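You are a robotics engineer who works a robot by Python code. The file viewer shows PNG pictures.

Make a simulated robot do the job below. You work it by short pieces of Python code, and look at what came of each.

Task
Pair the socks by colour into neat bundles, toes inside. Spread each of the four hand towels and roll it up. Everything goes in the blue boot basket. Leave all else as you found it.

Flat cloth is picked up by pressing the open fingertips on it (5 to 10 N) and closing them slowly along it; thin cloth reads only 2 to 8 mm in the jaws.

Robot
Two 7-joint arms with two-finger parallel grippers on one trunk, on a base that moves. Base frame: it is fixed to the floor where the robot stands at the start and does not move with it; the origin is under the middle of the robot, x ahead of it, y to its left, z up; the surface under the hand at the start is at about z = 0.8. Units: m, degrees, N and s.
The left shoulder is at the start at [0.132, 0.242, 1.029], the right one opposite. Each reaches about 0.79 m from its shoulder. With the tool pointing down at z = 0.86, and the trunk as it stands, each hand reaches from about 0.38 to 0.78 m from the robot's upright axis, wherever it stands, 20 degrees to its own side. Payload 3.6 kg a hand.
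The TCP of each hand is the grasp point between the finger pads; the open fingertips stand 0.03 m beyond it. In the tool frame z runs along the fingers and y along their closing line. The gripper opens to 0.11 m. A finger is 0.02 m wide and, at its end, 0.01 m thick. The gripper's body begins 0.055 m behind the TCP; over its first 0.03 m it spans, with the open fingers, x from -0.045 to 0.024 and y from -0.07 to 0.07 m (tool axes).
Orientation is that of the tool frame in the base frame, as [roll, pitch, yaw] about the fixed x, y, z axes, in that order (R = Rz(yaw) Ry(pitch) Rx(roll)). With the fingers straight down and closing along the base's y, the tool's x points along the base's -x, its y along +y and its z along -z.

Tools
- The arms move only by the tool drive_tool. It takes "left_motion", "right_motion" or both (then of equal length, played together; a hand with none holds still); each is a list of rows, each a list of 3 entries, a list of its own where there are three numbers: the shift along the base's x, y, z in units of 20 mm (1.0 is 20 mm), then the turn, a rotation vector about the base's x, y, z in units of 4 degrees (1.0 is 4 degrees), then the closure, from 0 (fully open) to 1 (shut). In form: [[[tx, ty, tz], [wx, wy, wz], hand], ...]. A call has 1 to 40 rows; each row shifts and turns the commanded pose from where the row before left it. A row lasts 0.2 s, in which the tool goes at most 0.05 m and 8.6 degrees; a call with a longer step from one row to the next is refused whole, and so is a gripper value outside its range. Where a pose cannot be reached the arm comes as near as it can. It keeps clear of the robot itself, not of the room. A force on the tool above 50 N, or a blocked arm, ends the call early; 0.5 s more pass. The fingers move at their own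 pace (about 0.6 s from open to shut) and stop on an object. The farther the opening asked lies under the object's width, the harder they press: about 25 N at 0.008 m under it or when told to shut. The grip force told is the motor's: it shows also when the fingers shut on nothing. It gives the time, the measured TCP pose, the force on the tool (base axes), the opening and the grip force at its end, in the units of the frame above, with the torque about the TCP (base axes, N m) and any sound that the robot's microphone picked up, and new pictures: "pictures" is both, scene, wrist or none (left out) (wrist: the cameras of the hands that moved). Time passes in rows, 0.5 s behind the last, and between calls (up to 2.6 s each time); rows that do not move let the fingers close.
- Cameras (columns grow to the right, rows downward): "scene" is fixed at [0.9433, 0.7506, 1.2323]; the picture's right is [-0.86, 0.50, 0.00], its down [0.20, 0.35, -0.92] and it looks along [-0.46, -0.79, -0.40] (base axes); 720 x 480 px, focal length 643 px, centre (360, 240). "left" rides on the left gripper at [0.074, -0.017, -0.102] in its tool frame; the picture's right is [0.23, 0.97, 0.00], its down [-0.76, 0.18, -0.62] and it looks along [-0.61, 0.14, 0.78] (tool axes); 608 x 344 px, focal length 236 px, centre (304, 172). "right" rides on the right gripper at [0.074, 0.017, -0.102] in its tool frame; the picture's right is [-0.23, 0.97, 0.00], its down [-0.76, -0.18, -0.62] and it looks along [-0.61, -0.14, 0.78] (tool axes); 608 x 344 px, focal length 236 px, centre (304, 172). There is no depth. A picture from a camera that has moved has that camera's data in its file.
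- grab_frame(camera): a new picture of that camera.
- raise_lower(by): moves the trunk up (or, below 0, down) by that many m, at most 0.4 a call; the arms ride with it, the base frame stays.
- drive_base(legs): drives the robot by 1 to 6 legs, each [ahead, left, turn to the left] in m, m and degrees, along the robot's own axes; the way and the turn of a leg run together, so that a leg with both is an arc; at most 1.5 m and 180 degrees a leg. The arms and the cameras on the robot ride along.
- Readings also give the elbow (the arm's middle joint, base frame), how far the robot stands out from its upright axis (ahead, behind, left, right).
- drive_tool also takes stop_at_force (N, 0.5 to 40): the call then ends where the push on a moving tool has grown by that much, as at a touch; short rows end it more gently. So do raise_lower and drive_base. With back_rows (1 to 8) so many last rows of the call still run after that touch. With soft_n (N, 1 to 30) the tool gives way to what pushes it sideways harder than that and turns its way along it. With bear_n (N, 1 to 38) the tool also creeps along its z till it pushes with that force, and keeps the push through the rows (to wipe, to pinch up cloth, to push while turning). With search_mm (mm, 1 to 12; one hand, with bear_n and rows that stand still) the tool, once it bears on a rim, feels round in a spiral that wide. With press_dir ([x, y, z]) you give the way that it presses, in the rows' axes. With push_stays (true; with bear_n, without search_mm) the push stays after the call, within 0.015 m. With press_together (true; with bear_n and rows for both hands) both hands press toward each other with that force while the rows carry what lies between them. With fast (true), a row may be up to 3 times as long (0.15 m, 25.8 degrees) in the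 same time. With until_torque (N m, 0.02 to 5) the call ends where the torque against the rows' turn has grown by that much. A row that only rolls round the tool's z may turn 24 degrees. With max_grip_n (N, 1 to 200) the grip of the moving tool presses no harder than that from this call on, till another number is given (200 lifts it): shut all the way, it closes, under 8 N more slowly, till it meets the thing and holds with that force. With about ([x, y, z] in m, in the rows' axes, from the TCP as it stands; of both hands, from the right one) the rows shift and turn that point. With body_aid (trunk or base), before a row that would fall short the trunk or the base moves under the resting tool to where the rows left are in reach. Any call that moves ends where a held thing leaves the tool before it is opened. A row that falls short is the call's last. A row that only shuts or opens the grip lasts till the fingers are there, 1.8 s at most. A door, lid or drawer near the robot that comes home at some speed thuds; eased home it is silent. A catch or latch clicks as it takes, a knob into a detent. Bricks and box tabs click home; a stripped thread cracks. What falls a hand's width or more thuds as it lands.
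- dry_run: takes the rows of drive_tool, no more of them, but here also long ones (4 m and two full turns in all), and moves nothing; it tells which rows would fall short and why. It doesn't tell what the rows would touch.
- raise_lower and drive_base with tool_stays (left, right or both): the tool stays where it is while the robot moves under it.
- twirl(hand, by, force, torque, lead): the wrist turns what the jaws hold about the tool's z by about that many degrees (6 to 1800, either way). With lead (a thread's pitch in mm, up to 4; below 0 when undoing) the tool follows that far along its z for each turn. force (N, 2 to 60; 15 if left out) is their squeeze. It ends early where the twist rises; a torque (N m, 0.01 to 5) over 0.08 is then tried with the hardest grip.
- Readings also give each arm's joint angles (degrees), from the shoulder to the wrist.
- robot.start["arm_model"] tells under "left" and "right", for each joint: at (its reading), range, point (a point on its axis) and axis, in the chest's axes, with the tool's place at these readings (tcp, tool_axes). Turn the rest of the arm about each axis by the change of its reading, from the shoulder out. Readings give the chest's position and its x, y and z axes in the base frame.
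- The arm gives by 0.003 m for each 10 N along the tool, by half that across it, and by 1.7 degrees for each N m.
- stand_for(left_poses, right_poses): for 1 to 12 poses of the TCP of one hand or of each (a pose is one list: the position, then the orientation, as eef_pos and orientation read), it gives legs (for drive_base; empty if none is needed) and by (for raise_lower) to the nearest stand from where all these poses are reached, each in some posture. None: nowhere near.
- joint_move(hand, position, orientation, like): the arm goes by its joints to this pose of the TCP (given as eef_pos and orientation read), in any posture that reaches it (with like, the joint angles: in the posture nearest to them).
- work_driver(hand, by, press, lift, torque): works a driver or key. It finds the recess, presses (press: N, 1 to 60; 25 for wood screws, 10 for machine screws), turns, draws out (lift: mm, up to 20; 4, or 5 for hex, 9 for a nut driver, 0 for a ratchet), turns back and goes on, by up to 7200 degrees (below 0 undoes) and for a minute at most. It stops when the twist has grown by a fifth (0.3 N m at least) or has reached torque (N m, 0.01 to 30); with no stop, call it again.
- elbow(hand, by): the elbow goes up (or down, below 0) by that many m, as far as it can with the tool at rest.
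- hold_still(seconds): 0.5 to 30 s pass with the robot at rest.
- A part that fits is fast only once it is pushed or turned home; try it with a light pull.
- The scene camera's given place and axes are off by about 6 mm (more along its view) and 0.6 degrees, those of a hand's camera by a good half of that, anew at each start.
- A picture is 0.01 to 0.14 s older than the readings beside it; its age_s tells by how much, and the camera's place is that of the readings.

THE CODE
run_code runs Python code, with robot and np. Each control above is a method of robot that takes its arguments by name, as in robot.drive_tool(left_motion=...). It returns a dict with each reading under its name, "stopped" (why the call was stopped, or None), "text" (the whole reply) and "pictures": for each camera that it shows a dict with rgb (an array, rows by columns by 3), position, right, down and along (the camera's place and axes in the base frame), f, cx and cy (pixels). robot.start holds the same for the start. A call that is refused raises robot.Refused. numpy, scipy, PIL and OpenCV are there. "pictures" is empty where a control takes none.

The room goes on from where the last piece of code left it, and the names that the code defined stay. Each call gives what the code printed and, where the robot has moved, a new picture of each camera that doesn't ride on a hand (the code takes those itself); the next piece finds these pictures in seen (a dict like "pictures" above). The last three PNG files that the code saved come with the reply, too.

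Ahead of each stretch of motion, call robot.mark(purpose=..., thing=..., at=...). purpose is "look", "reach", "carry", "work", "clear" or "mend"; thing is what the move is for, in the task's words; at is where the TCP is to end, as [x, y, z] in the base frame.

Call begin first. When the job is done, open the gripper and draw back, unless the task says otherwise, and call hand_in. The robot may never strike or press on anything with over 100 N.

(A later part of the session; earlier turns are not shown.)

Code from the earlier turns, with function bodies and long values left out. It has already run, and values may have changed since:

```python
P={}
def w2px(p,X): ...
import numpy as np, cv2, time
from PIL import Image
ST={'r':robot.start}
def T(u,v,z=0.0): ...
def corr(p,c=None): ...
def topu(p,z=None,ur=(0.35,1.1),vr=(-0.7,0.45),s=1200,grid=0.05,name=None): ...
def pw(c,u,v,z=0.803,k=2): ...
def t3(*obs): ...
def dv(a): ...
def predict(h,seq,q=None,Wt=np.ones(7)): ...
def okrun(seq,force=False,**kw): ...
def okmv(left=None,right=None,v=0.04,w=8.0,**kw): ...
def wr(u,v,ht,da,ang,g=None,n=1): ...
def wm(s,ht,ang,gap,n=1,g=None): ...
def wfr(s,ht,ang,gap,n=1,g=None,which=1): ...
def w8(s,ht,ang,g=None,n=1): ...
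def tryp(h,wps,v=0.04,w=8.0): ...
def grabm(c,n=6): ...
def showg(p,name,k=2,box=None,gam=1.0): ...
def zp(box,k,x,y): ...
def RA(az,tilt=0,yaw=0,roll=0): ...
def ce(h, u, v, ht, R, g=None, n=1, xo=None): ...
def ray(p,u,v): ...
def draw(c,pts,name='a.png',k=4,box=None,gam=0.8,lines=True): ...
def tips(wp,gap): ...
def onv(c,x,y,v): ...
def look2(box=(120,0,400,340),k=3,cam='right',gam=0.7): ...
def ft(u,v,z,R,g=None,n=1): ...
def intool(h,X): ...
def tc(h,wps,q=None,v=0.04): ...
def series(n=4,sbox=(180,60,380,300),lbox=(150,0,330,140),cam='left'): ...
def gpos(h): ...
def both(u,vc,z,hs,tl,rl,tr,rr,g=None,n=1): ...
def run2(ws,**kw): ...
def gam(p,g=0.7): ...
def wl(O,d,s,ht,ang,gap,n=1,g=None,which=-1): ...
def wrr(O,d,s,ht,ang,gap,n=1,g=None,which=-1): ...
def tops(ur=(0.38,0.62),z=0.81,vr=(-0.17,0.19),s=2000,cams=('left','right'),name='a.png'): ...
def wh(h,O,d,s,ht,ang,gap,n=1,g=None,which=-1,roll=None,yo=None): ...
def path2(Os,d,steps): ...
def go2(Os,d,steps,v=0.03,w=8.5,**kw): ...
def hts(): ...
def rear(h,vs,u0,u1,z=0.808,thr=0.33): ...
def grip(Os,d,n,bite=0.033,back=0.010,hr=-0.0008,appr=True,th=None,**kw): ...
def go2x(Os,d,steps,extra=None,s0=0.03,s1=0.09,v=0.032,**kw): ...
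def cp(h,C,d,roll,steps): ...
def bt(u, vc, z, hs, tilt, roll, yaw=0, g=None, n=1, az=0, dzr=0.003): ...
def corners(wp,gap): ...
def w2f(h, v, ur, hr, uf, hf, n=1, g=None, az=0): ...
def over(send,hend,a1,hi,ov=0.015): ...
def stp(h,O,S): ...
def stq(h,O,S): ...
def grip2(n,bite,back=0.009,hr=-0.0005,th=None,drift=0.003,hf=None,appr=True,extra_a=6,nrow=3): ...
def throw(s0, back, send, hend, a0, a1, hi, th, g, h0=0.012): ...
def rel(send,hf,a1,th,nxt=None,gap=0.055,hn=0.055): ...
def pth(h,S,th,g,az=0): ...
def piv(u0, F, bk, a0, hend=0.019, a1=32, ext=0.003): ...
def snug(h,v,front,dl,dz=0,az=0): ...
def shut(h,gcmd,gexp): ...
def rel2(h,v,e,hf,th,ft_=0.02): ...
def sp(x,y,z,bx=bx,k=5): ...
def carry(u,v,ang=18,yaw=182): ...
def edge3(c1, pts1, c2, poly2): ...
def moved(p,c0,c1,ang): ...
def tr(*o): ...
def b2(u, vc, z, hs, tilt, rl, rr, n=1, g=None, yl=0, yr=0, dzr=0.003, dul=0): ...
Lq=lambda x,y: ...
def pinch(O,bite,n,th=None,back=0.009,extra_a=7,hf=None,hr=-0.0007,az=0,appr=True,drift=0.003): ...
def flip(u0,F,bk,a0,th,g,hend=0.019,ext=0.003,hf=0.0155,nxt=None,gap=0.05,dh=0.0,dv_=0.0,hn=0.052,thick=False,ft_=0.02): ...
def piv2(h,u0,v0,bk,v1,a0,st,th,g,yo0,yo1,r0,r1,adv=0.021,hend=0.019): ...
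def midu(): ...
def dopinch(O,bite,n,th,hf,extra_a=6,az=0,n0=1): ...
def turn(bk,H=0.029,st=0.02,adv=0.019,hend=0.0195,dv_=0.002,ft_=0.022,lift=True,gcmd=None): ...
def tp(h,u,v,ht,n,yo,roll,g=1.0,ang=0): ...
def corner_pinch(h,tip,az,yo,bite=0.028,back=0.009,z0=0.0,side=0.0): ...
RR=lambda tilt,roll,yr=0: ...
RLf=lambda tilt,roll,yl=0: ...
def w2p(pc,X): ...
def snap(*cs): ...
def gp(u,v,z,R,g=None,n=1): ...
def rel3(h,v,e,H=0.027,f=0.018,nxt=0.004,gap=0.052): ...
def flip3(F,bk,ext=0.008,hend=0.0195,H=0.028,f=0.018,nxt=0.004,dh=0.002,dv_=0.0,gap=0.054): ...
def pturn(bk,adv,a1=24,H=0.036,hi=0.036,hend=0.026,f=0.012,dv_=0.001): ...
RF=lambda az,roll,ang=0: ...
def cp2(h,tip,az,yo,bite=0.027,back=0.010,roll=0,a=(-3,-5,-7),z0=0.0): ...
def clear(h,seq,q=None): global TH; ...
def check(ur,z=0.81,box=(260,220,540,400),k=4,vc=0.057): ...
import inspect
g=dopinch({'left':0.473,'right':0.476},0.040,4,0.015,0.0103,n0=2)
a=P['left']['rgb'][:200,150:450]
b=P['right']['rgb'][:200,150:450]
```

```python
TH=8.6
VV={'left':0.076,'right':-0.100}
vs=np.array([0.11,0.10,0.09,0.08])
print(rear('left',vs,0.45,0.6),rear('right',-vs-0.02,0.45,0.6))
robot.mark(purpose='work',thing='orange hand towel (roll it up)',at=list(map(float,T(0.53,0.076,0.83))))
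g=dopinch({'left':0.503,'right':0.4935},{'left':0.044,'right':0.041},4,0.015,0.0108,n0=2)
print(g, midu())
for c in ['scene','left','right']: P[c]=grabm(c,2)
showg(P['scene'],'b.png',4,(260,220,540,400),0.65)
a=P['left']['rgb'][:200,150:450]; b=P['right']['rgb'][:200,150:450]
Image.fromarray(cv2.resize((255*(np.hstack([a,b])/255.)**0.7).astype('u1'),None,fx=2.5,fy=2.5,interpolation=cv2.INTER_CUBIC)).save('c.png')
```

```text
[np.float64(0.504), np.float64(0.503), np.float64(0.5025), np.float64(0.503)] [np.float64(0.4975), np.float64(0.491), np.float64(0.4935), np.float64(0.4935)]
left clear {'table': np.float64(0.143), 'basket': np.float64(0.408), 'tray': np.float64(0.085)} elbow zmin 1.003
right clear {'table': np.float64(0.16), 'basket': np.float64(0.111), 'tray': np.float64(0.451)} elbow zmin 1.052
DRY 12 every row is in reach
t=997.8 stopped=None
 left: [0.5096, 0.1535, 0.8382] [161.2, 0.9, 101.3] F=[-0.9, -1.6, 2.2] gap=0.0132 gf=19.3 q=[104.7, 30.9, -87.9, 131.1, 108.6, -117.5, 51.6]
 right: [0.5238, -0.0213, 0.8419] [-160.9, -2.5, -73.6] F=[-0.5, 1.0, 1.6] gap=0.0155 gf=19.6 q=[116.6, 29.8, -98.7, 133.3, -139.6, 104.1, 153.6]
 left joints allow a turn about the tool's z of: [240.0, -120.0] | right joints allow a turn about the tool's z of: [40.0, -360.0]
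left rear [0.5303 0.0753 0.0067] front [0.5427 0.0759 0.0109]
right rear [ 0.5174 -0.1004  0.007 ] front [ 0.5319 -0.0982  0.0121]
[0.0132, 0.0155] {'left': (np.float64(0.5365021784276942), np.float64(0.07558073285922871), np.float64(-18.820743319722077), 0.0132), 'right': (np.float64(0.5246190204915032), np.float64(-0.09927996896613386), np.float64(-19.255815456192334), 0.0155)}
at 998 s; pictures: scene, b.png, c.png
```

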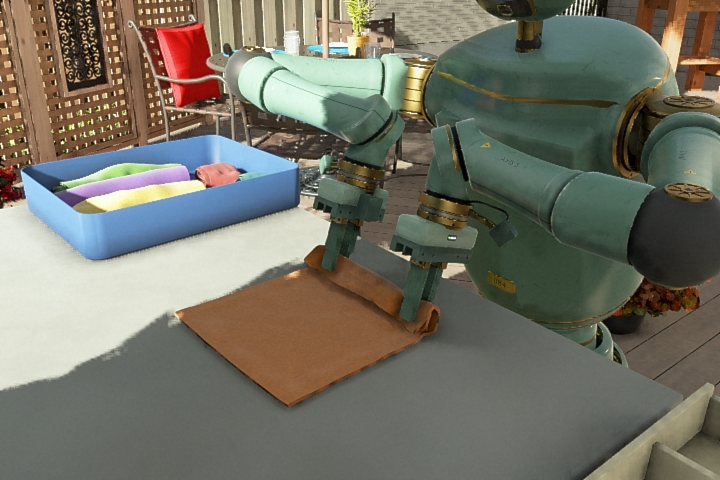

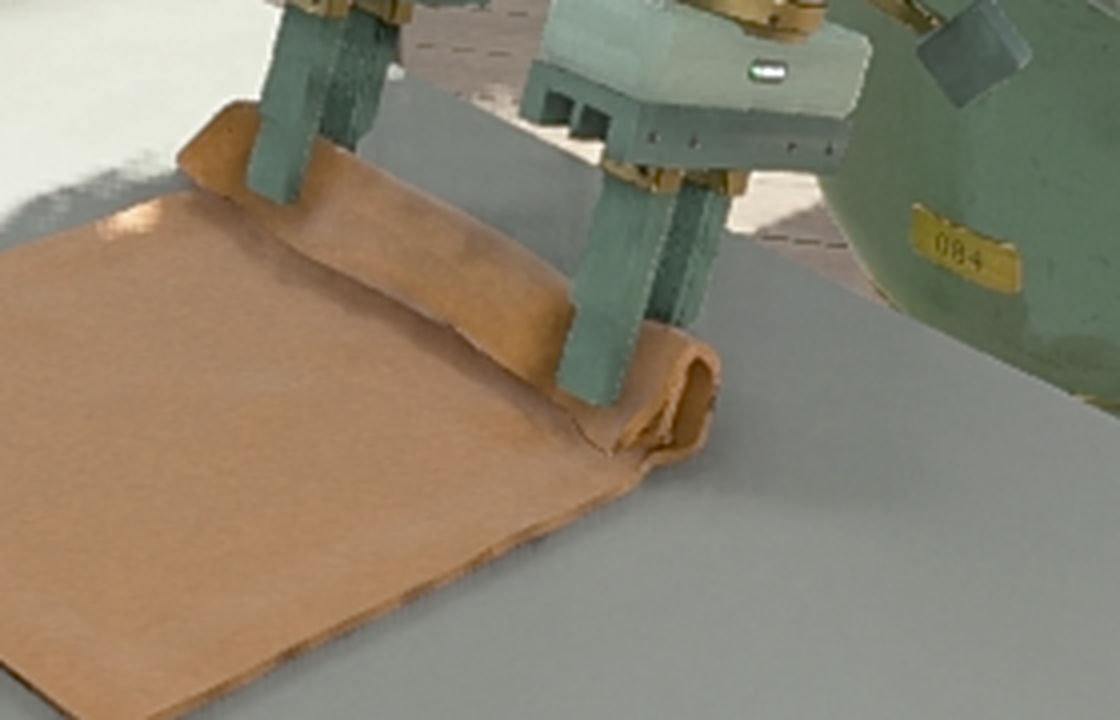

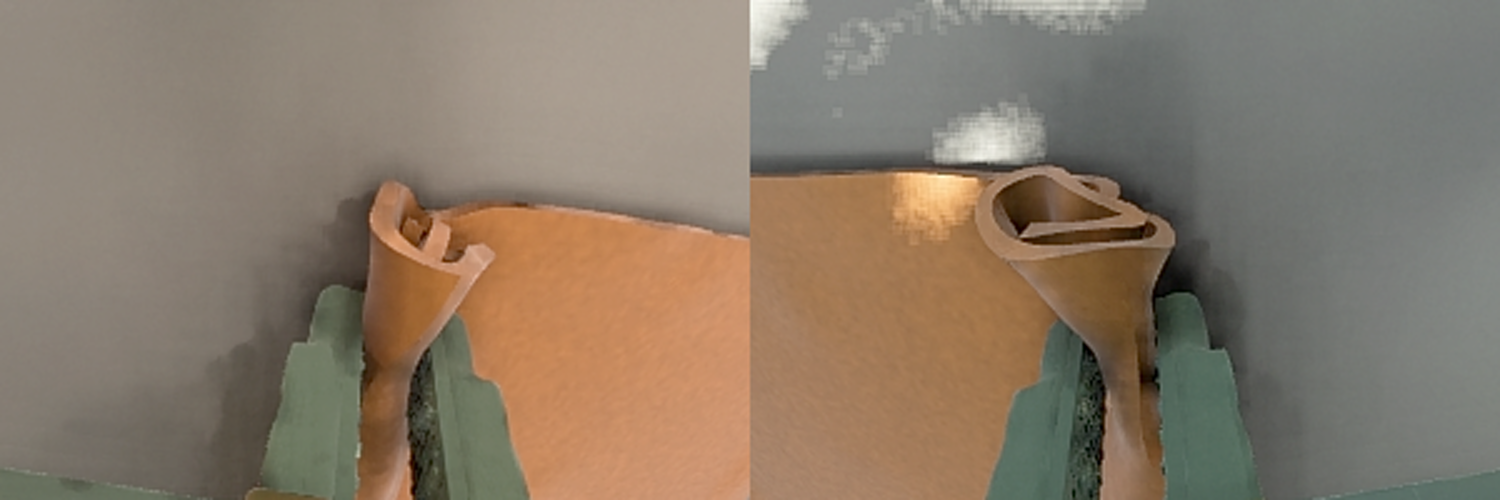

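```python
robot.mark(purpose='work',thing='orange hand towel (roll it up)',at=list(map(float,T(0.55,0.08,0.86))))
turn(0.034,H=0.031,st=0.025,adv={'left':0.027,'right':0.033},hend=0.021,dv_=0.003,ft_=0.02)
check((0.44,0.64),vc=-0.01)
```

```text
left clear {'table': np.float64(0.149), 'basket': np.float64(0.408), 'tray': np.float64(0.095)} elbow zmin 1.013
right clear {'table': np.float64(0.152), 'basket': np.float64(0.105), 'tray': np.float64(0.445)} elbow zmin 1.04
DRY 23 every row is in reach
t=1002.8 stopped=None
 left: [0.5301, 0.1628, 0.8886] [168.0, 0.7, 101.8] F=[0.0, 0.3, -0.3] gap=0.051 gf=0.1 q=[112.0, 31.9, -83.5, 122.6, 124.3, -117.6, 43.3]
 right: [0.5499, -0.0116, 0.8924] [-168.2, -1.5, -73.4] F=[0.1, -0.3, 0.7] gap=0.0506 gf=0.0 q=[121.0, 29.5, -92.2, 122.0, -124.4, 106.4, 140.2]
 left joints allow a turn about the tool's z of: [240.0, -180.0] | right joints allow a turn about the tool's z of: [60.0, -320.0]
[0.522, 0.5215, 0.52, 0.5195, 0.5385] [0.5035, 0.5045, 0.505, 0.5075, 0.5055]
at 1003 s; pictures: scene, a.png, b.png, c.png
```

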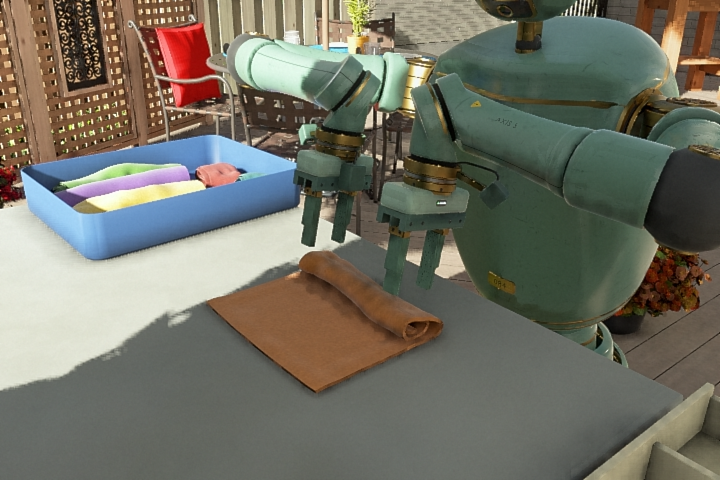

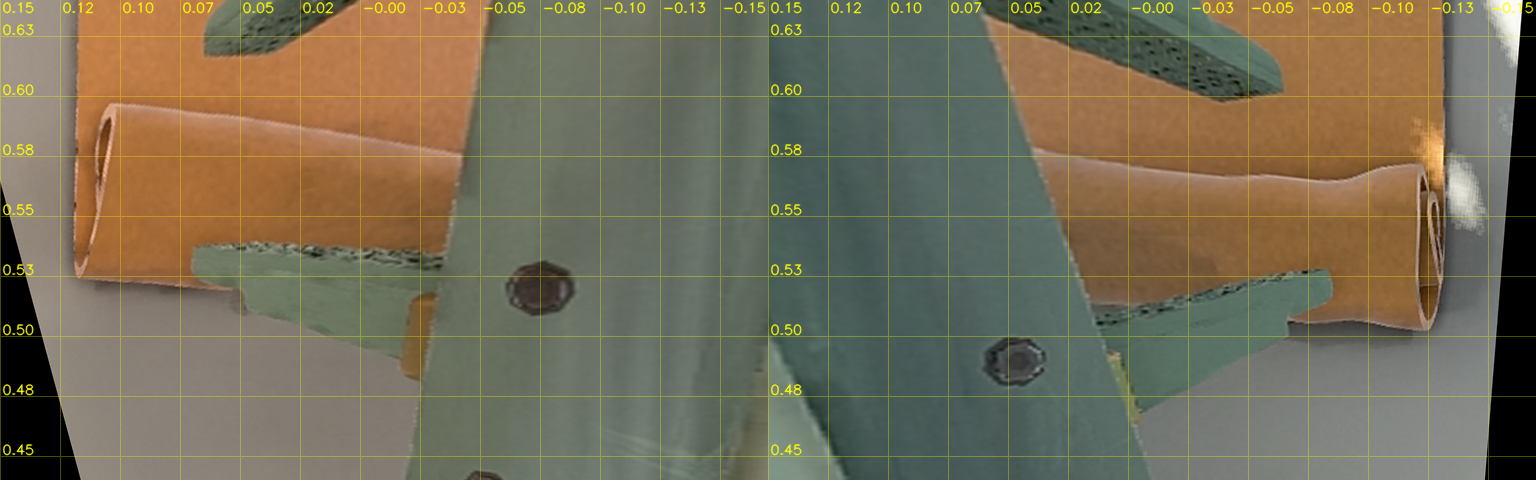

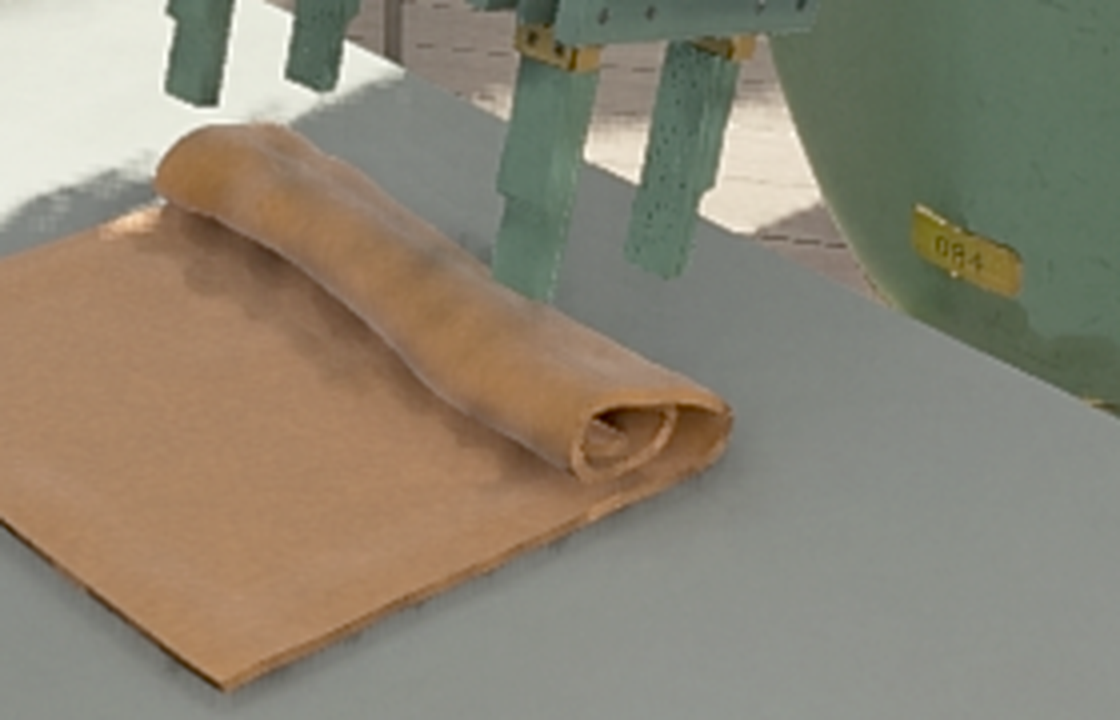

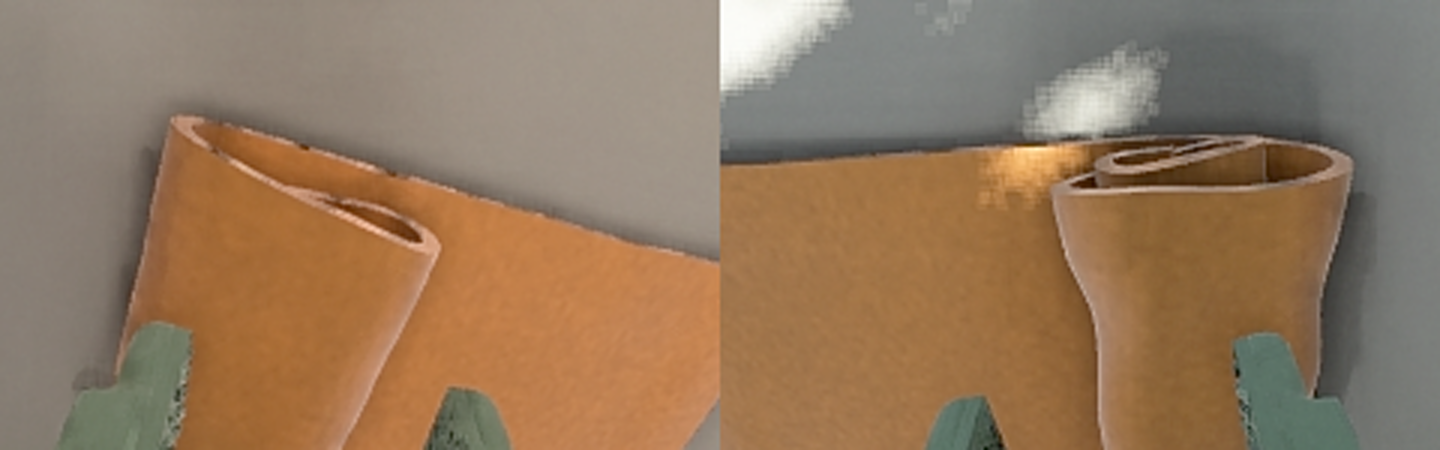

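```python
VV={'left':0.076,'right':-0.096}
robot.mark(purpose='work',thing='orange hand towel (roll it up)',at=list(map(float,T(0.57,0.076,0.83))))
WL=pinch({'left':0.549},0.033,5,th=0.017,hf=0.013,hr=0.004,extra_a=6)['left']
WR=pinch({'right':0.505},0.046,5,th=0.017,hf=0.013,hr=-0.0009,extra_a=6)['right']
WL[0]=WL[0][:3]+(2,); WR[0]=WR[0][:3]+(2,)
okmv(left=WL,right=WR,v=0.03,w=8.5)
if ST['r']['stopped']: okmv(left=shut('left',0.006,0.017),right=shut('right',0.006,0.017),v=0.03,w=8.5)
hts(); print(midu())
for c in ['scene','left','right']: P[c]=grabm(c,2)
showg(P['scene'],'b.png',4,(260,220,540,400),0.65)
a=P['left']['rgb'][:200,150:450]; b=P['right']['rgb'][:200,150:450]
Image.fromarray(cv2.resize((255*(np.hstack([a,b])/255.)**0.7).astype('u1'),None,fx=2.5,fy=2.5,interpolation=cv2.INTER_CUBIC)).save('c.png')
```

```text
left clear {'table': np.float64(0.141), 'basket': np.float64(0.409), 'tray': np.float64(0.083)} elbow zmin 1.001
right clear {'table': np.float64(0.16), 'basket': np.float64(0.114), 'tray': np.float64(0.447)} elbow zmin 1.056
DRY 12 every row is in reach
t=1006.5 stopped=stopped in row 11 (left hand): the held thing left the tool; the commanded pose is now the measured one
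 left: [0.5413, 0.1579, 0.8419] [161.4, 0.6, 101.1] F=[-0.9, -0.6, 3.9] gap=0.012 gf=15.2 q=[103.8, 30.8, -85.5, 124.8, 108.4, -117.2, 44.5]
 right: [0.5364, -0.0161, 0.8449] [-160.0, -3.0, -74.1] F=[-0.6, -0.1, 3.6] gap=0.0158 gf=5.1 q=[118.0, 28.9, -99.3, 130.9, -139.1, 103.3, 152.9]
 left joints allow a turn about the tool's z of: [230.0, -130.0] | right joints allow a turn about the tool's z of: [40.0, -360.0] | stopped in row 11 (left hand): the held thing left the tool; the commanded pose is now the measured one
left clear {'table': np.float64(0.143), 'basket': np.float64(0.408), 'tray': np.float64(0.085)} elbow zmin 1.003
right clear {'table': np.float64(0.163), 'basket': np.float64(0.12), 'tray': np.float64(0.447)} elbow zmin 1.066
DRY 3 every row is in reach
t=1008.1 stopped=None
 left: [0.5394, 0.1577, 0.8416] [161.0, 0.6, 100.9] F=[1.2, -1.1, 4.9] gap=0.0118 gf=15.4 q=[103.9, 30.8, -85.7, 125.4, 108.1, -117.3, 45.0]
 right: [0.536, -0.0163, 0.8454] [-159.7, -3.1, -73.8] F=[0.3, 1.0, 4.7] gap=0.0124 gf=15.4 q=[118.1, 28.9, -99.4, 131.1, -139.4, 103.4, 152.9]
 left joints allow a turn about the tool's z of: [240.0, -130.0] | right joints allow a turn about the tool's z of: [40.0, -360.0]
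left rear [0.5611 0.0751 0.0103] front [0.5723 0.0756 0.0142]
right rear [ 0.5323 -0.0973  0.0112] front [ 0.5438 -0.0955  0.0155]
{'left': (np.float64(0.5666880125197393), np.float64(0.07536268734968271), np.float64(-19.008284763923566), 0.0118), 'right': (np.float64(0.5380538754294357), np.float64(-0.09639937058494968), np.float64(-20.523982766249866), 0.0124)}
at 1008 s; pictures: scene, b.png, c.png
```

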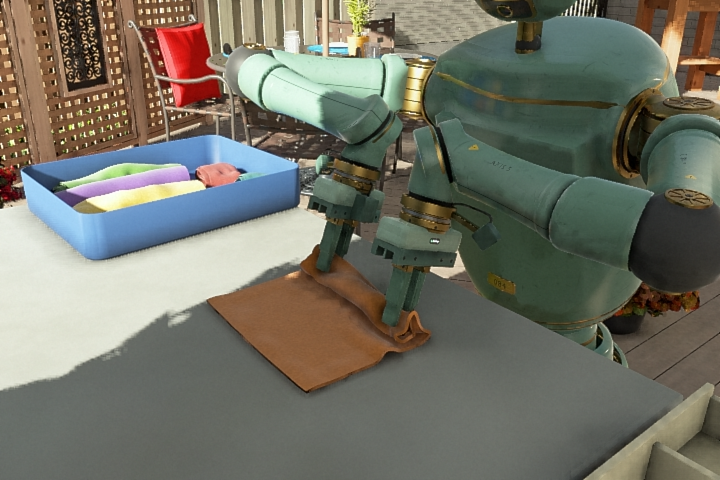

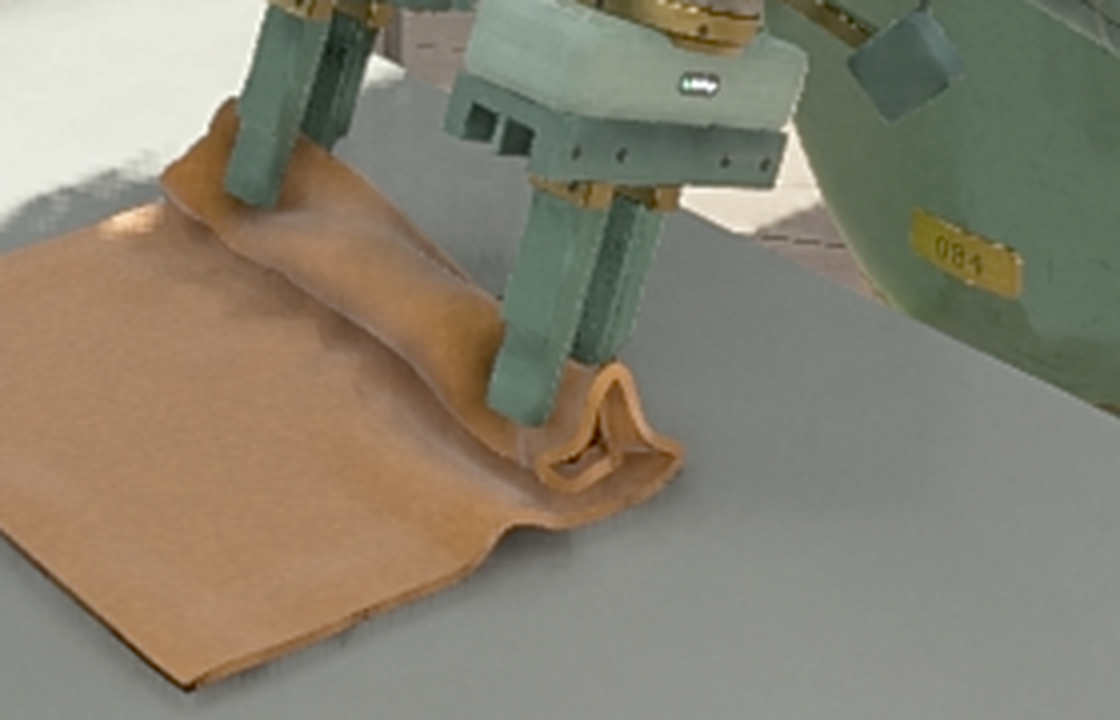

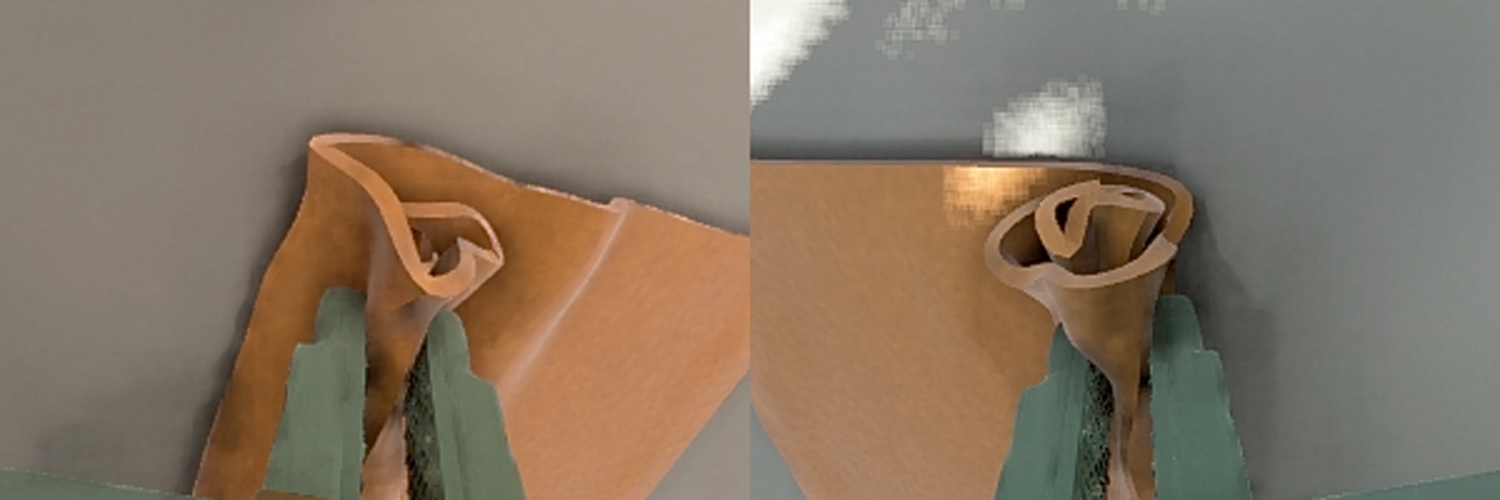

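```python
robot.mark(purpose='work',thing='orange hand towel (roll it up)',at=list(map(float,T(0.58,0.078,0.86))))
turn({'left':0.068,'right':0.020},H=0.032,st={'left':0.028,'right':0.026},adv={'left':0.052,'right':0.029},hend=0.022,dv_=0.001,ft_=0.018)
check((0.46,0.76),vc=-0.01)
```

```text
left clear {'table': np.float64(0.149), 'basket': np.float64(0.407), 'tray': np.float64(0.091)} elbow zmin 1.009
right clear {'table': np.float64(0.153), 'basket': np.float64(0.114), 'tray': np.float64(0.444)} elbow zmin 1.047
DRY 23 every row is in reach
t=1013.3 stopped=None
 left: [0.5506, 0.164, 0.8883] [168.3, 1.1, 101.7] F=[-0.4, 0.0, -0.2] gap=0.0531 gf=0.1 q=[114.3, 31.5, -86.7, 118.0, 122.4, -112.5, 36.7]
 right: [0.5729, -0.0066, 0.8922] [-168.4, -1.6, -73.9] F=[-0.3, -0.4, 0.7] gap=0.0525 gf=0.1 q=[121.6, 28.6, -93.9, 116.7, -123.4, 104.6, 137.2]
 left joints allow a turn about the tool's z of: [240.0, -180.0] | right joints allow a turn about the tool's z of: [60.0, -320.0]
[0.503, 0.503, 0.5025, 0.502, 0.501] [0.507, 0.5065, 0.5065, 0.5065, 0.506]
at 1013 s; pictures: scene, a.png, b.png, c.png
```

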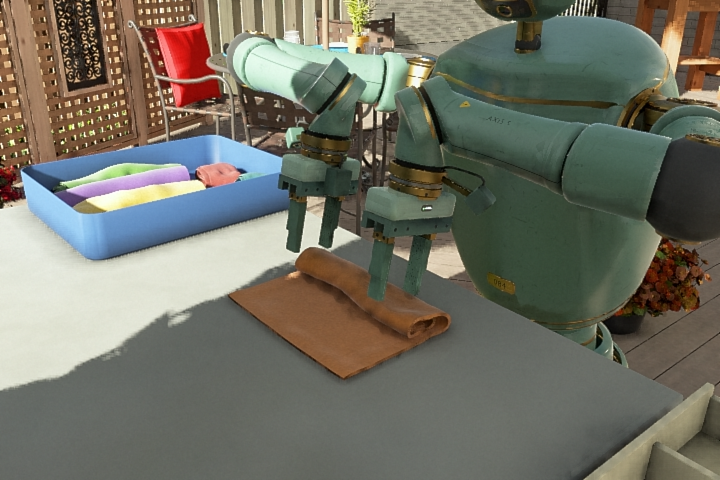

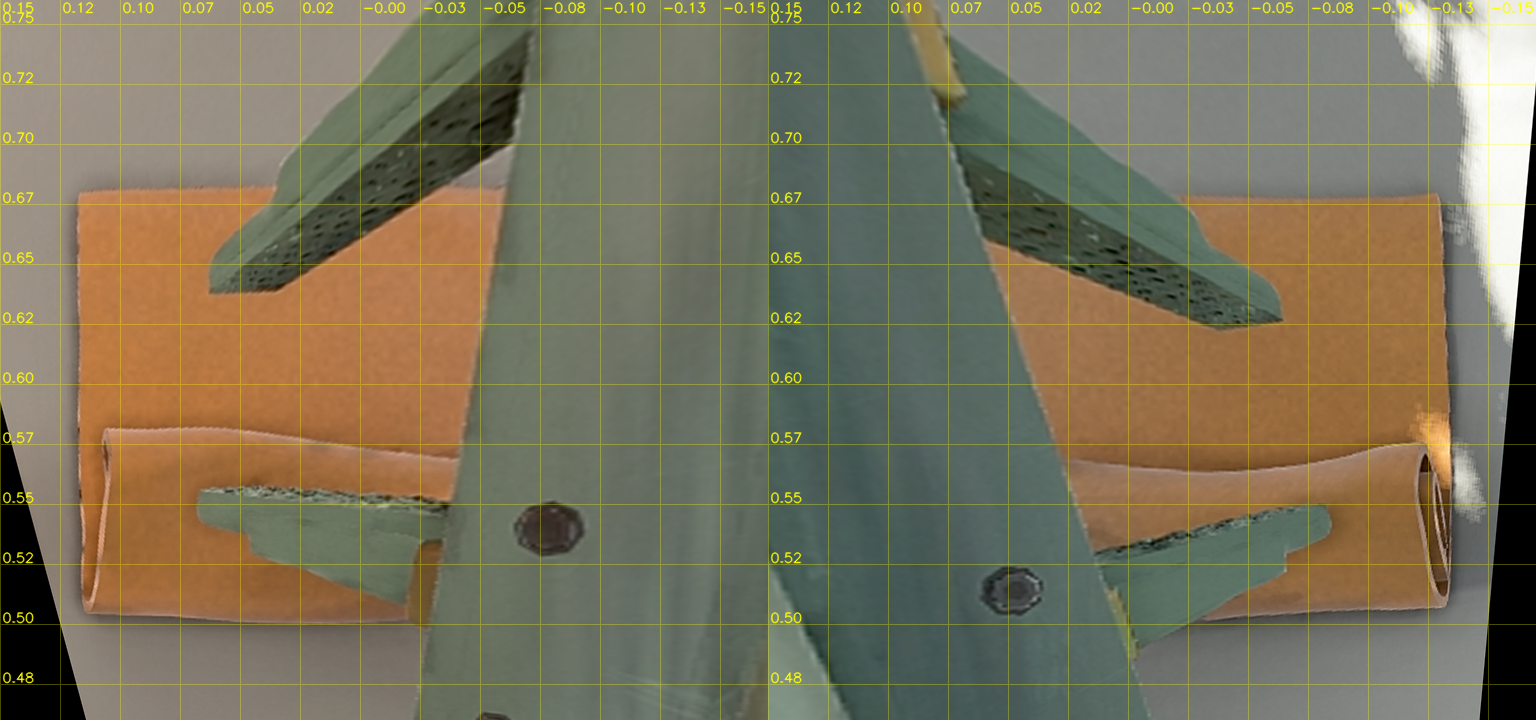

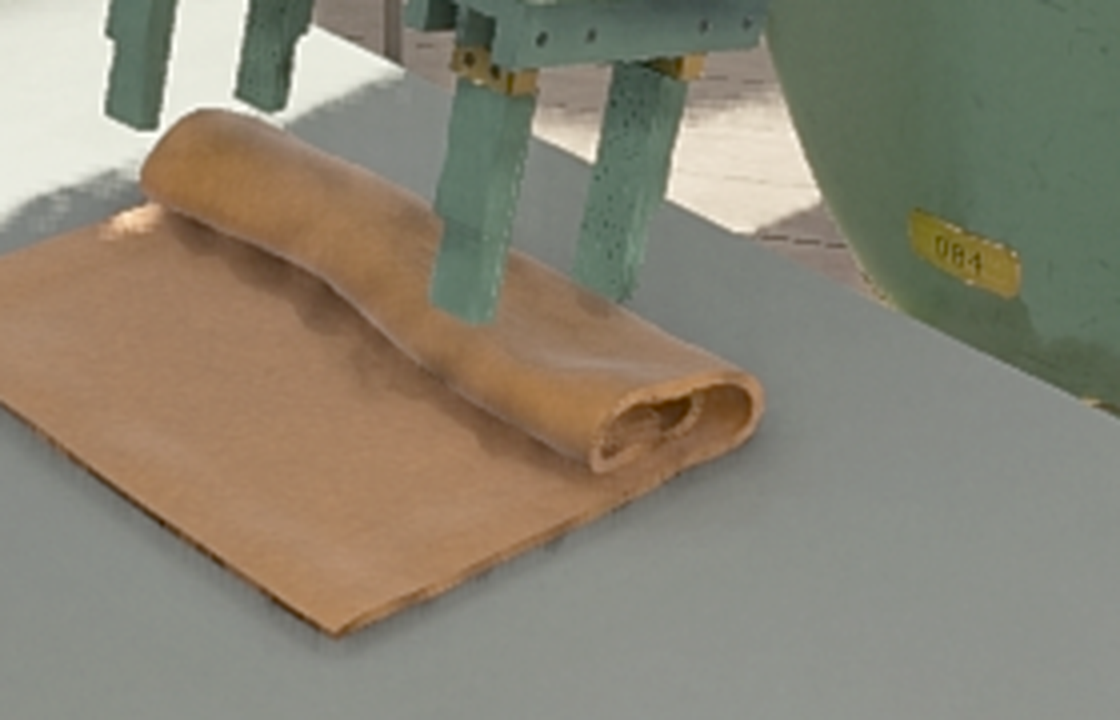

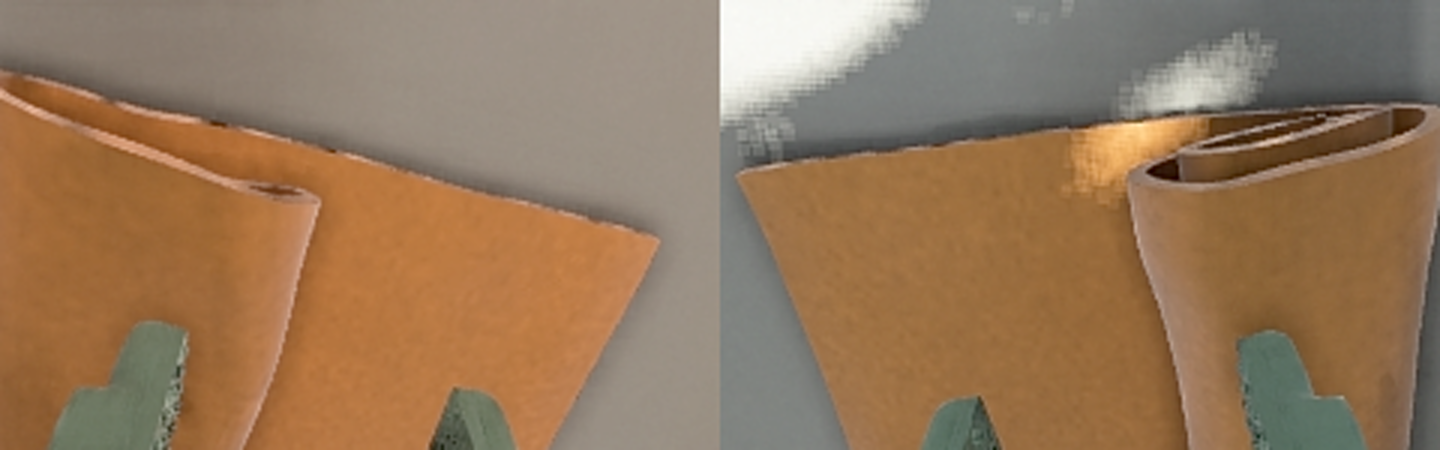

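```python
for c in ['scene','left','right']: P[c]=grabm(c,6)
def endview(c,v,ur=(0.48,0.62),zr=(0.795,0.86),s=6000):
    p=corr(P[c]); us=np.arange(ur[0],ur[1],1/s); zs=np.arange(zr[1],zr[0],-1/s)
    UU,ZZ=np.meshgrid(us,zs); e0=T(0,v,0); eu=T(1,v,0)-e0
    X=e0+UU[...,None]*eu+ZZ[...,None]*np.array([0,0,1.])
    uv,a=w2px(p,X.reshape(-1,3)); uv=uv.reshape(*UU.shape,2).astype('f4')-0.5
    im=cv2.remap((255*(p['rgb']/255.)**0.65).astype('u1'),uv[...,0],uv[...,1],cv2.INTER_CUBIC).copy()
    for u in np.arange(np.ceil(ur[0]*100)/100,ur[1],0.01):
        x=int((u-ur[0])*s); cv2.line(im,(x,0),(x,12),(255,255,0),1); cv2.putText(im,'%d'%round(u*100),(x+2,26),0,0.5,(255,255,0),1)
    for z in np.arange(0.80,zr[1],0.01):
        y=int((zr[1]-z)*s); cv2.line(im,(0,y),(14,y),(255,255,0),1); cv2.putText(im,'%d'%round(z*100),(16,y),0,0.5,(255,255,0),1)
    return im
Image.fromarray(np.vstack([endview('scene',0.117),endview('right',-0.133)])).save('a.png')
showg(P['scene'],'b.png',8,(360,290,470,360),0.6)
showg(P['right'],'c.png',5,(240,10,460,150),0.6)
```

```text
at 1013 s; pictures: a.png, b.png, c.png
```

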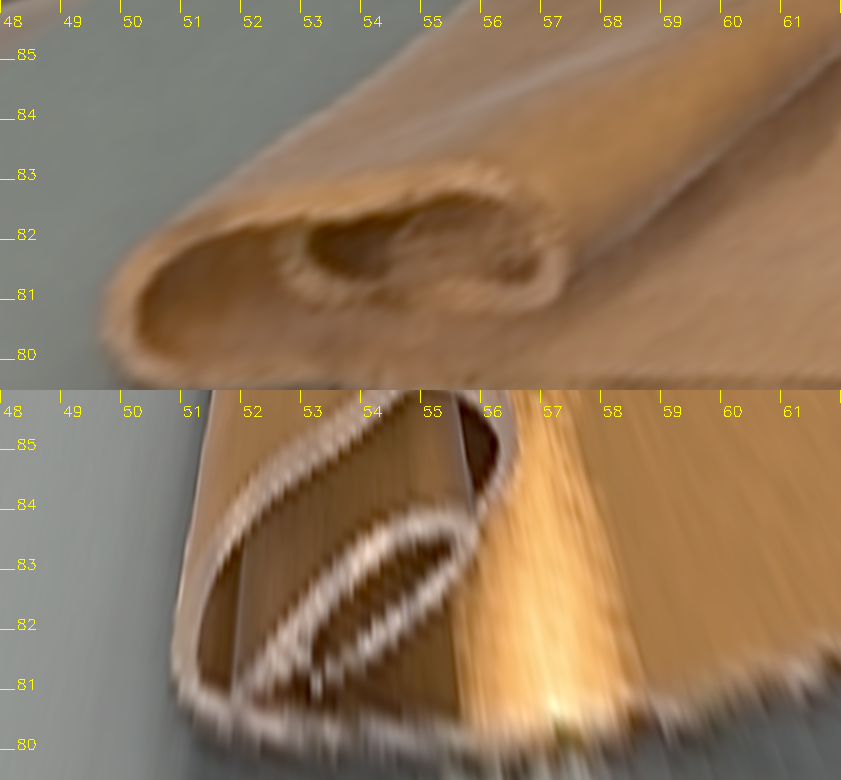

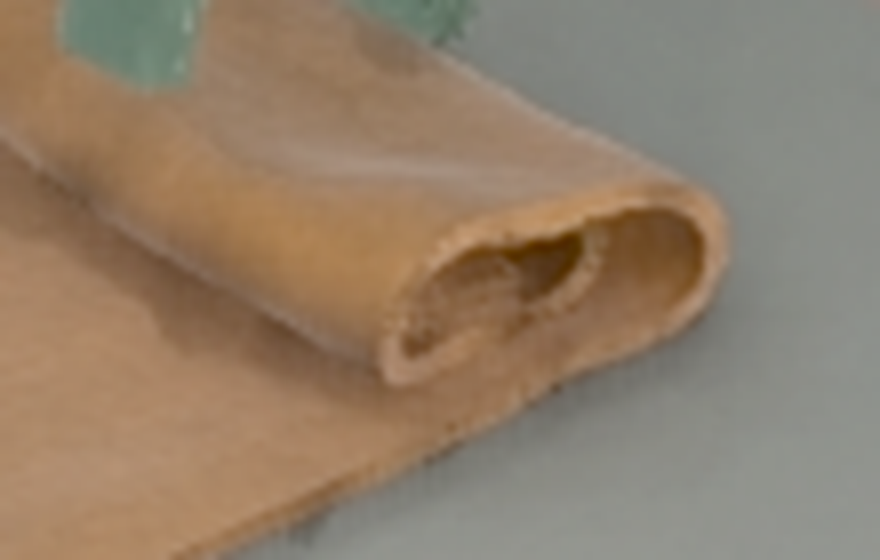

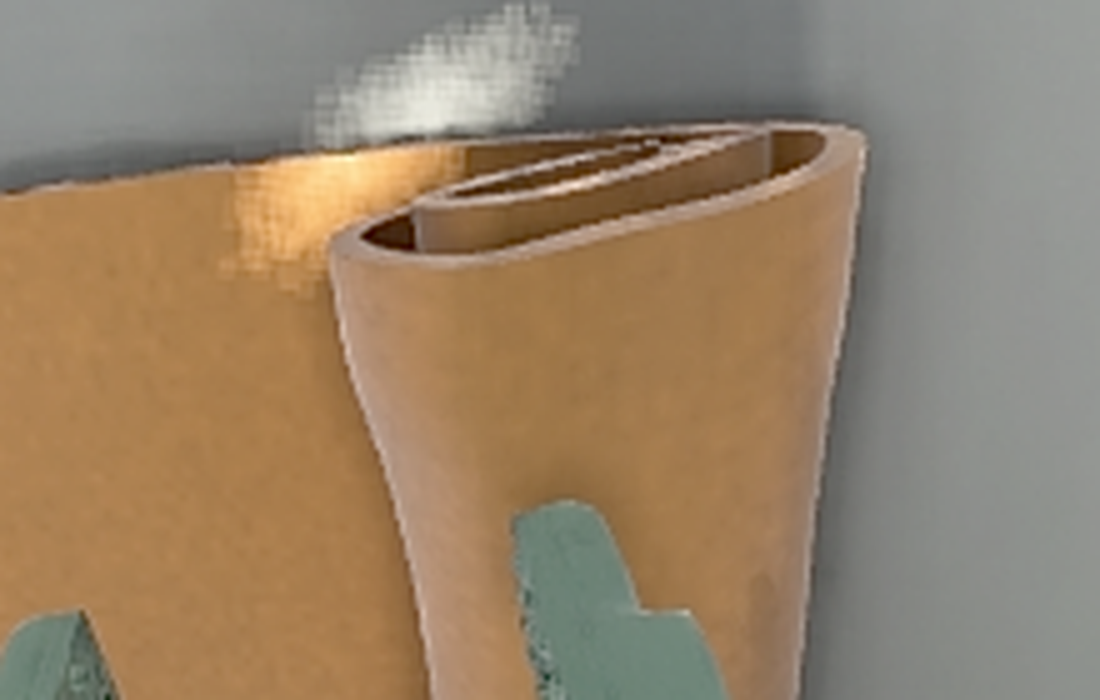

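```python
robot.mark(purpose='work',thing='orange hand towel (roll it up)',at=list(map(float,T(0.55,0.076,0.83))))
g=dopinch({'left':0.503,'right':0.5065},{'left':0.057,'right':0.049},5,0.017,0.013,n0=2)
print(g, midu())
def look2():
    for c in ['scene','left','right']: P[c]=grabm(c,2)
    showg(P['scene'],'b.png',4,(260,220,540,400),0.65)
    a=P['left']['rgb'][:200,150:450]; b=P['right']['rgb'][:200,150:450]
    Image.fromarray(cv2.resize((255*(np.hstack([a,b])/255.)**0.7).astype('u1'),None,fx=2.5,fy=2.5,interpolation=cv2.INTER_CUBIC)).save('c.png')
look2()
```

```text
left clear {'table': np.float64(0.159), 'basket': np.float64(0.409), 'tray': np.float64(0.108)} elbow zmin 1.027
right clear {'table': np.float64(0.161), 'basket': np.float64(0.116), 'tray': np.float64(0.447)} elbow zmin 1.06
DRY 12 every row is in reach
t=1017.2 stopped=None
 left: [0.5207, 0.1549, 0.8422] [161.9, 0.7, 101.4] F=[-1.1, -1.5, 5.6] gap=0.0149 gf=19.8 q=[109.8, 30.9, -91.5, 128.6, 108.6, -111.5, 47.2]
 right: [0.5417, -0.0152, 0.8434] [-160.7, -2.7, -74.0] F=[0.2, 0.1, 3.2] gap=0.0141 gf=15.5 q=[118.2, 29.1, -99.7, 129.5, -137.7, 101.8, 152.1]
 left joints allow a turn about the tool's z of: [240.0, -130.0] | right joints allow a turn about the tool's z of: [40.0, -350.0]
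left rear [0.5403 0.075  0.0104] front [0.5544 0.0758 0.015 ]
right rear [ 0.5368 -0.097   0.0088] front [ 0.5499 -0.0951  0.0134]
[0.0149, 0.0141] {'left': (np.float64(0.547334656017339), np.float64(0.07540264662064296), np.float64(-18.111956696486292), 0.0149), 'right': (np.float64(0.5433410262924919), np.float64(-0.09607799319194248), np.float64(-19.48062721352463), 0.0141)}
at 1017 s; pictures: scene, b.png, c.png
```

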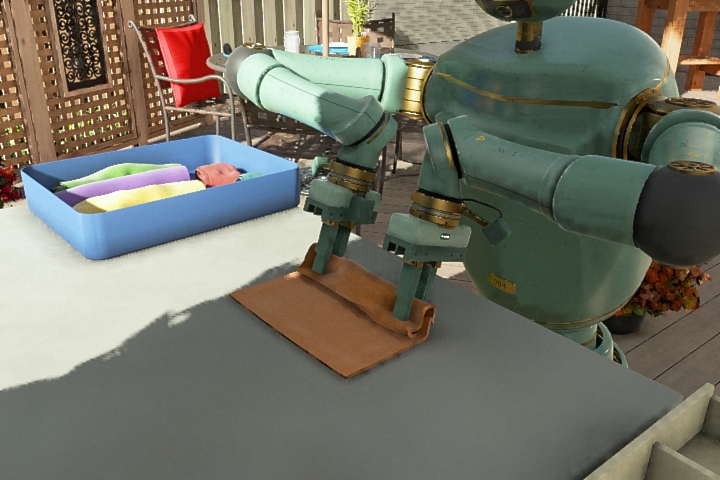

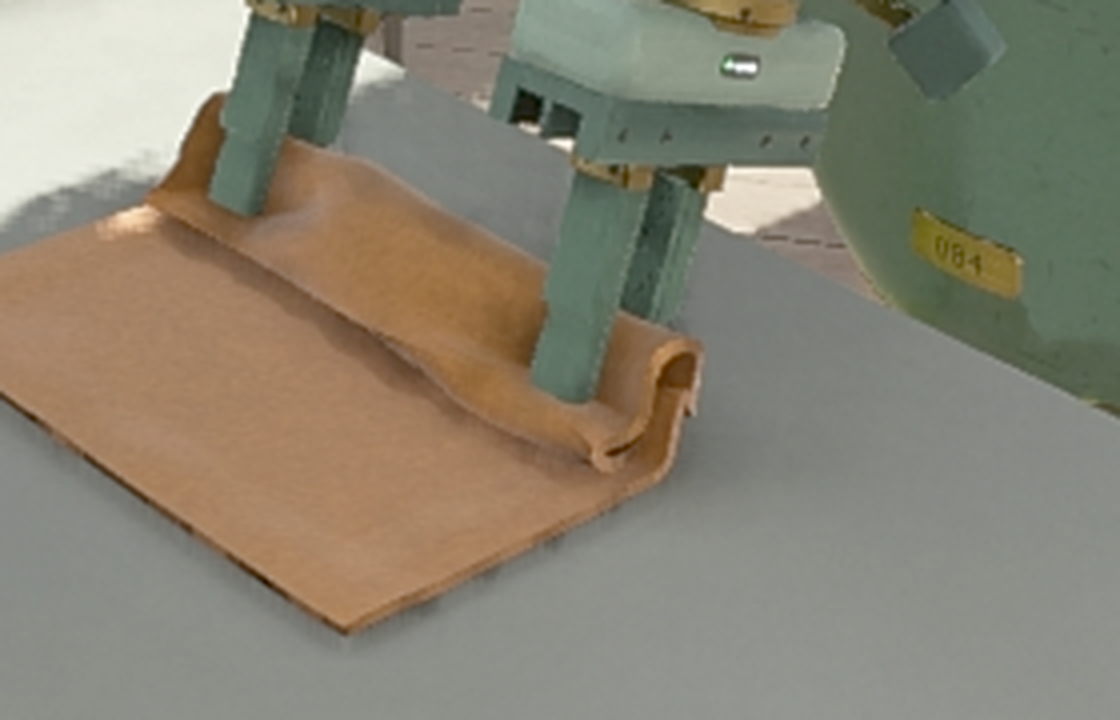

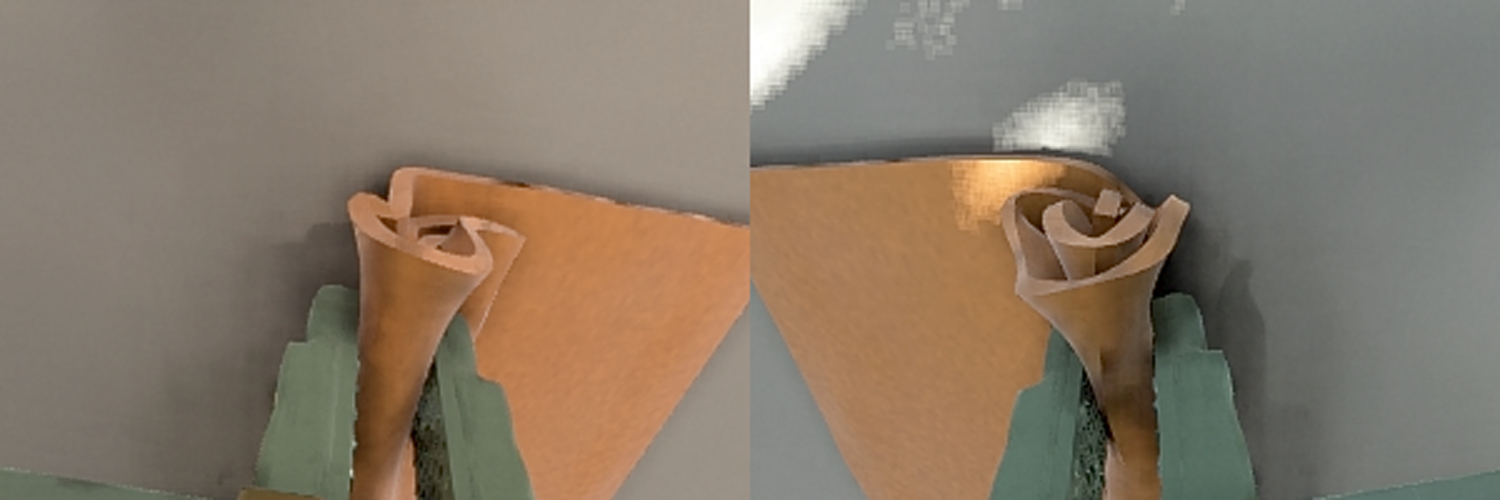

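```python
robot.mark(purpose='work',thing='orange hand towel (roll it up)',at=list(map(float,T(0.58,0.078,0.86))))
turn({'left':0.016,'right':0.014},H=0.033,st={'left':0.029,'right':0.028},adv={'left':0.027,'right':0.029},hend=0.023,dv_=0.001,ft_=0.021)
check((0.46,0.72),vc=-0.01)
```

```text
left clear {'table': np.float64(0.133), 'basket': np.float64(0.4), 'tray': np.float64(0.091)} elbow zmin 0.993
right clear {'table': np.float64(0.154), 'basket': np.float64(0.119), 'tray': np.float64(0.444)} elbow zmin 1.051
DRY 23 every row is in reach
t=1022.6 stopped=None
 left: [0.5578, 0.1664, 0.8907] [166.7, 0.9, 101.8] F=[-0.4, 0.1, -0.3] gap=0.051 gf=0.0 q=[114.0, 31.4, -86.2, 117.5, 121.1, -113.5, 36.6]
 right: [0.5845, -0.0049, 0.8945] [-167.9, -1.4, -73.1] F=[-0.2, -0.6, 0.7] gap=0.0525 gf=0.0 q=[122.5, 28.4, -95.0, 114.6, -122.4, 102.8, 135.4]
 left joints allow a turn about the tool's z of: [240.0, -180.0] | right joints allow a turn about the tool's z of: [60.0, -310.0]
[0.5315, 0.532, 0.533, 0.5335, 0.534] [0.5325, 0.5325, 0.533, 0.533, 0.531]
at 1023 s; pictures: scene, a.png, b.png, c.png
```

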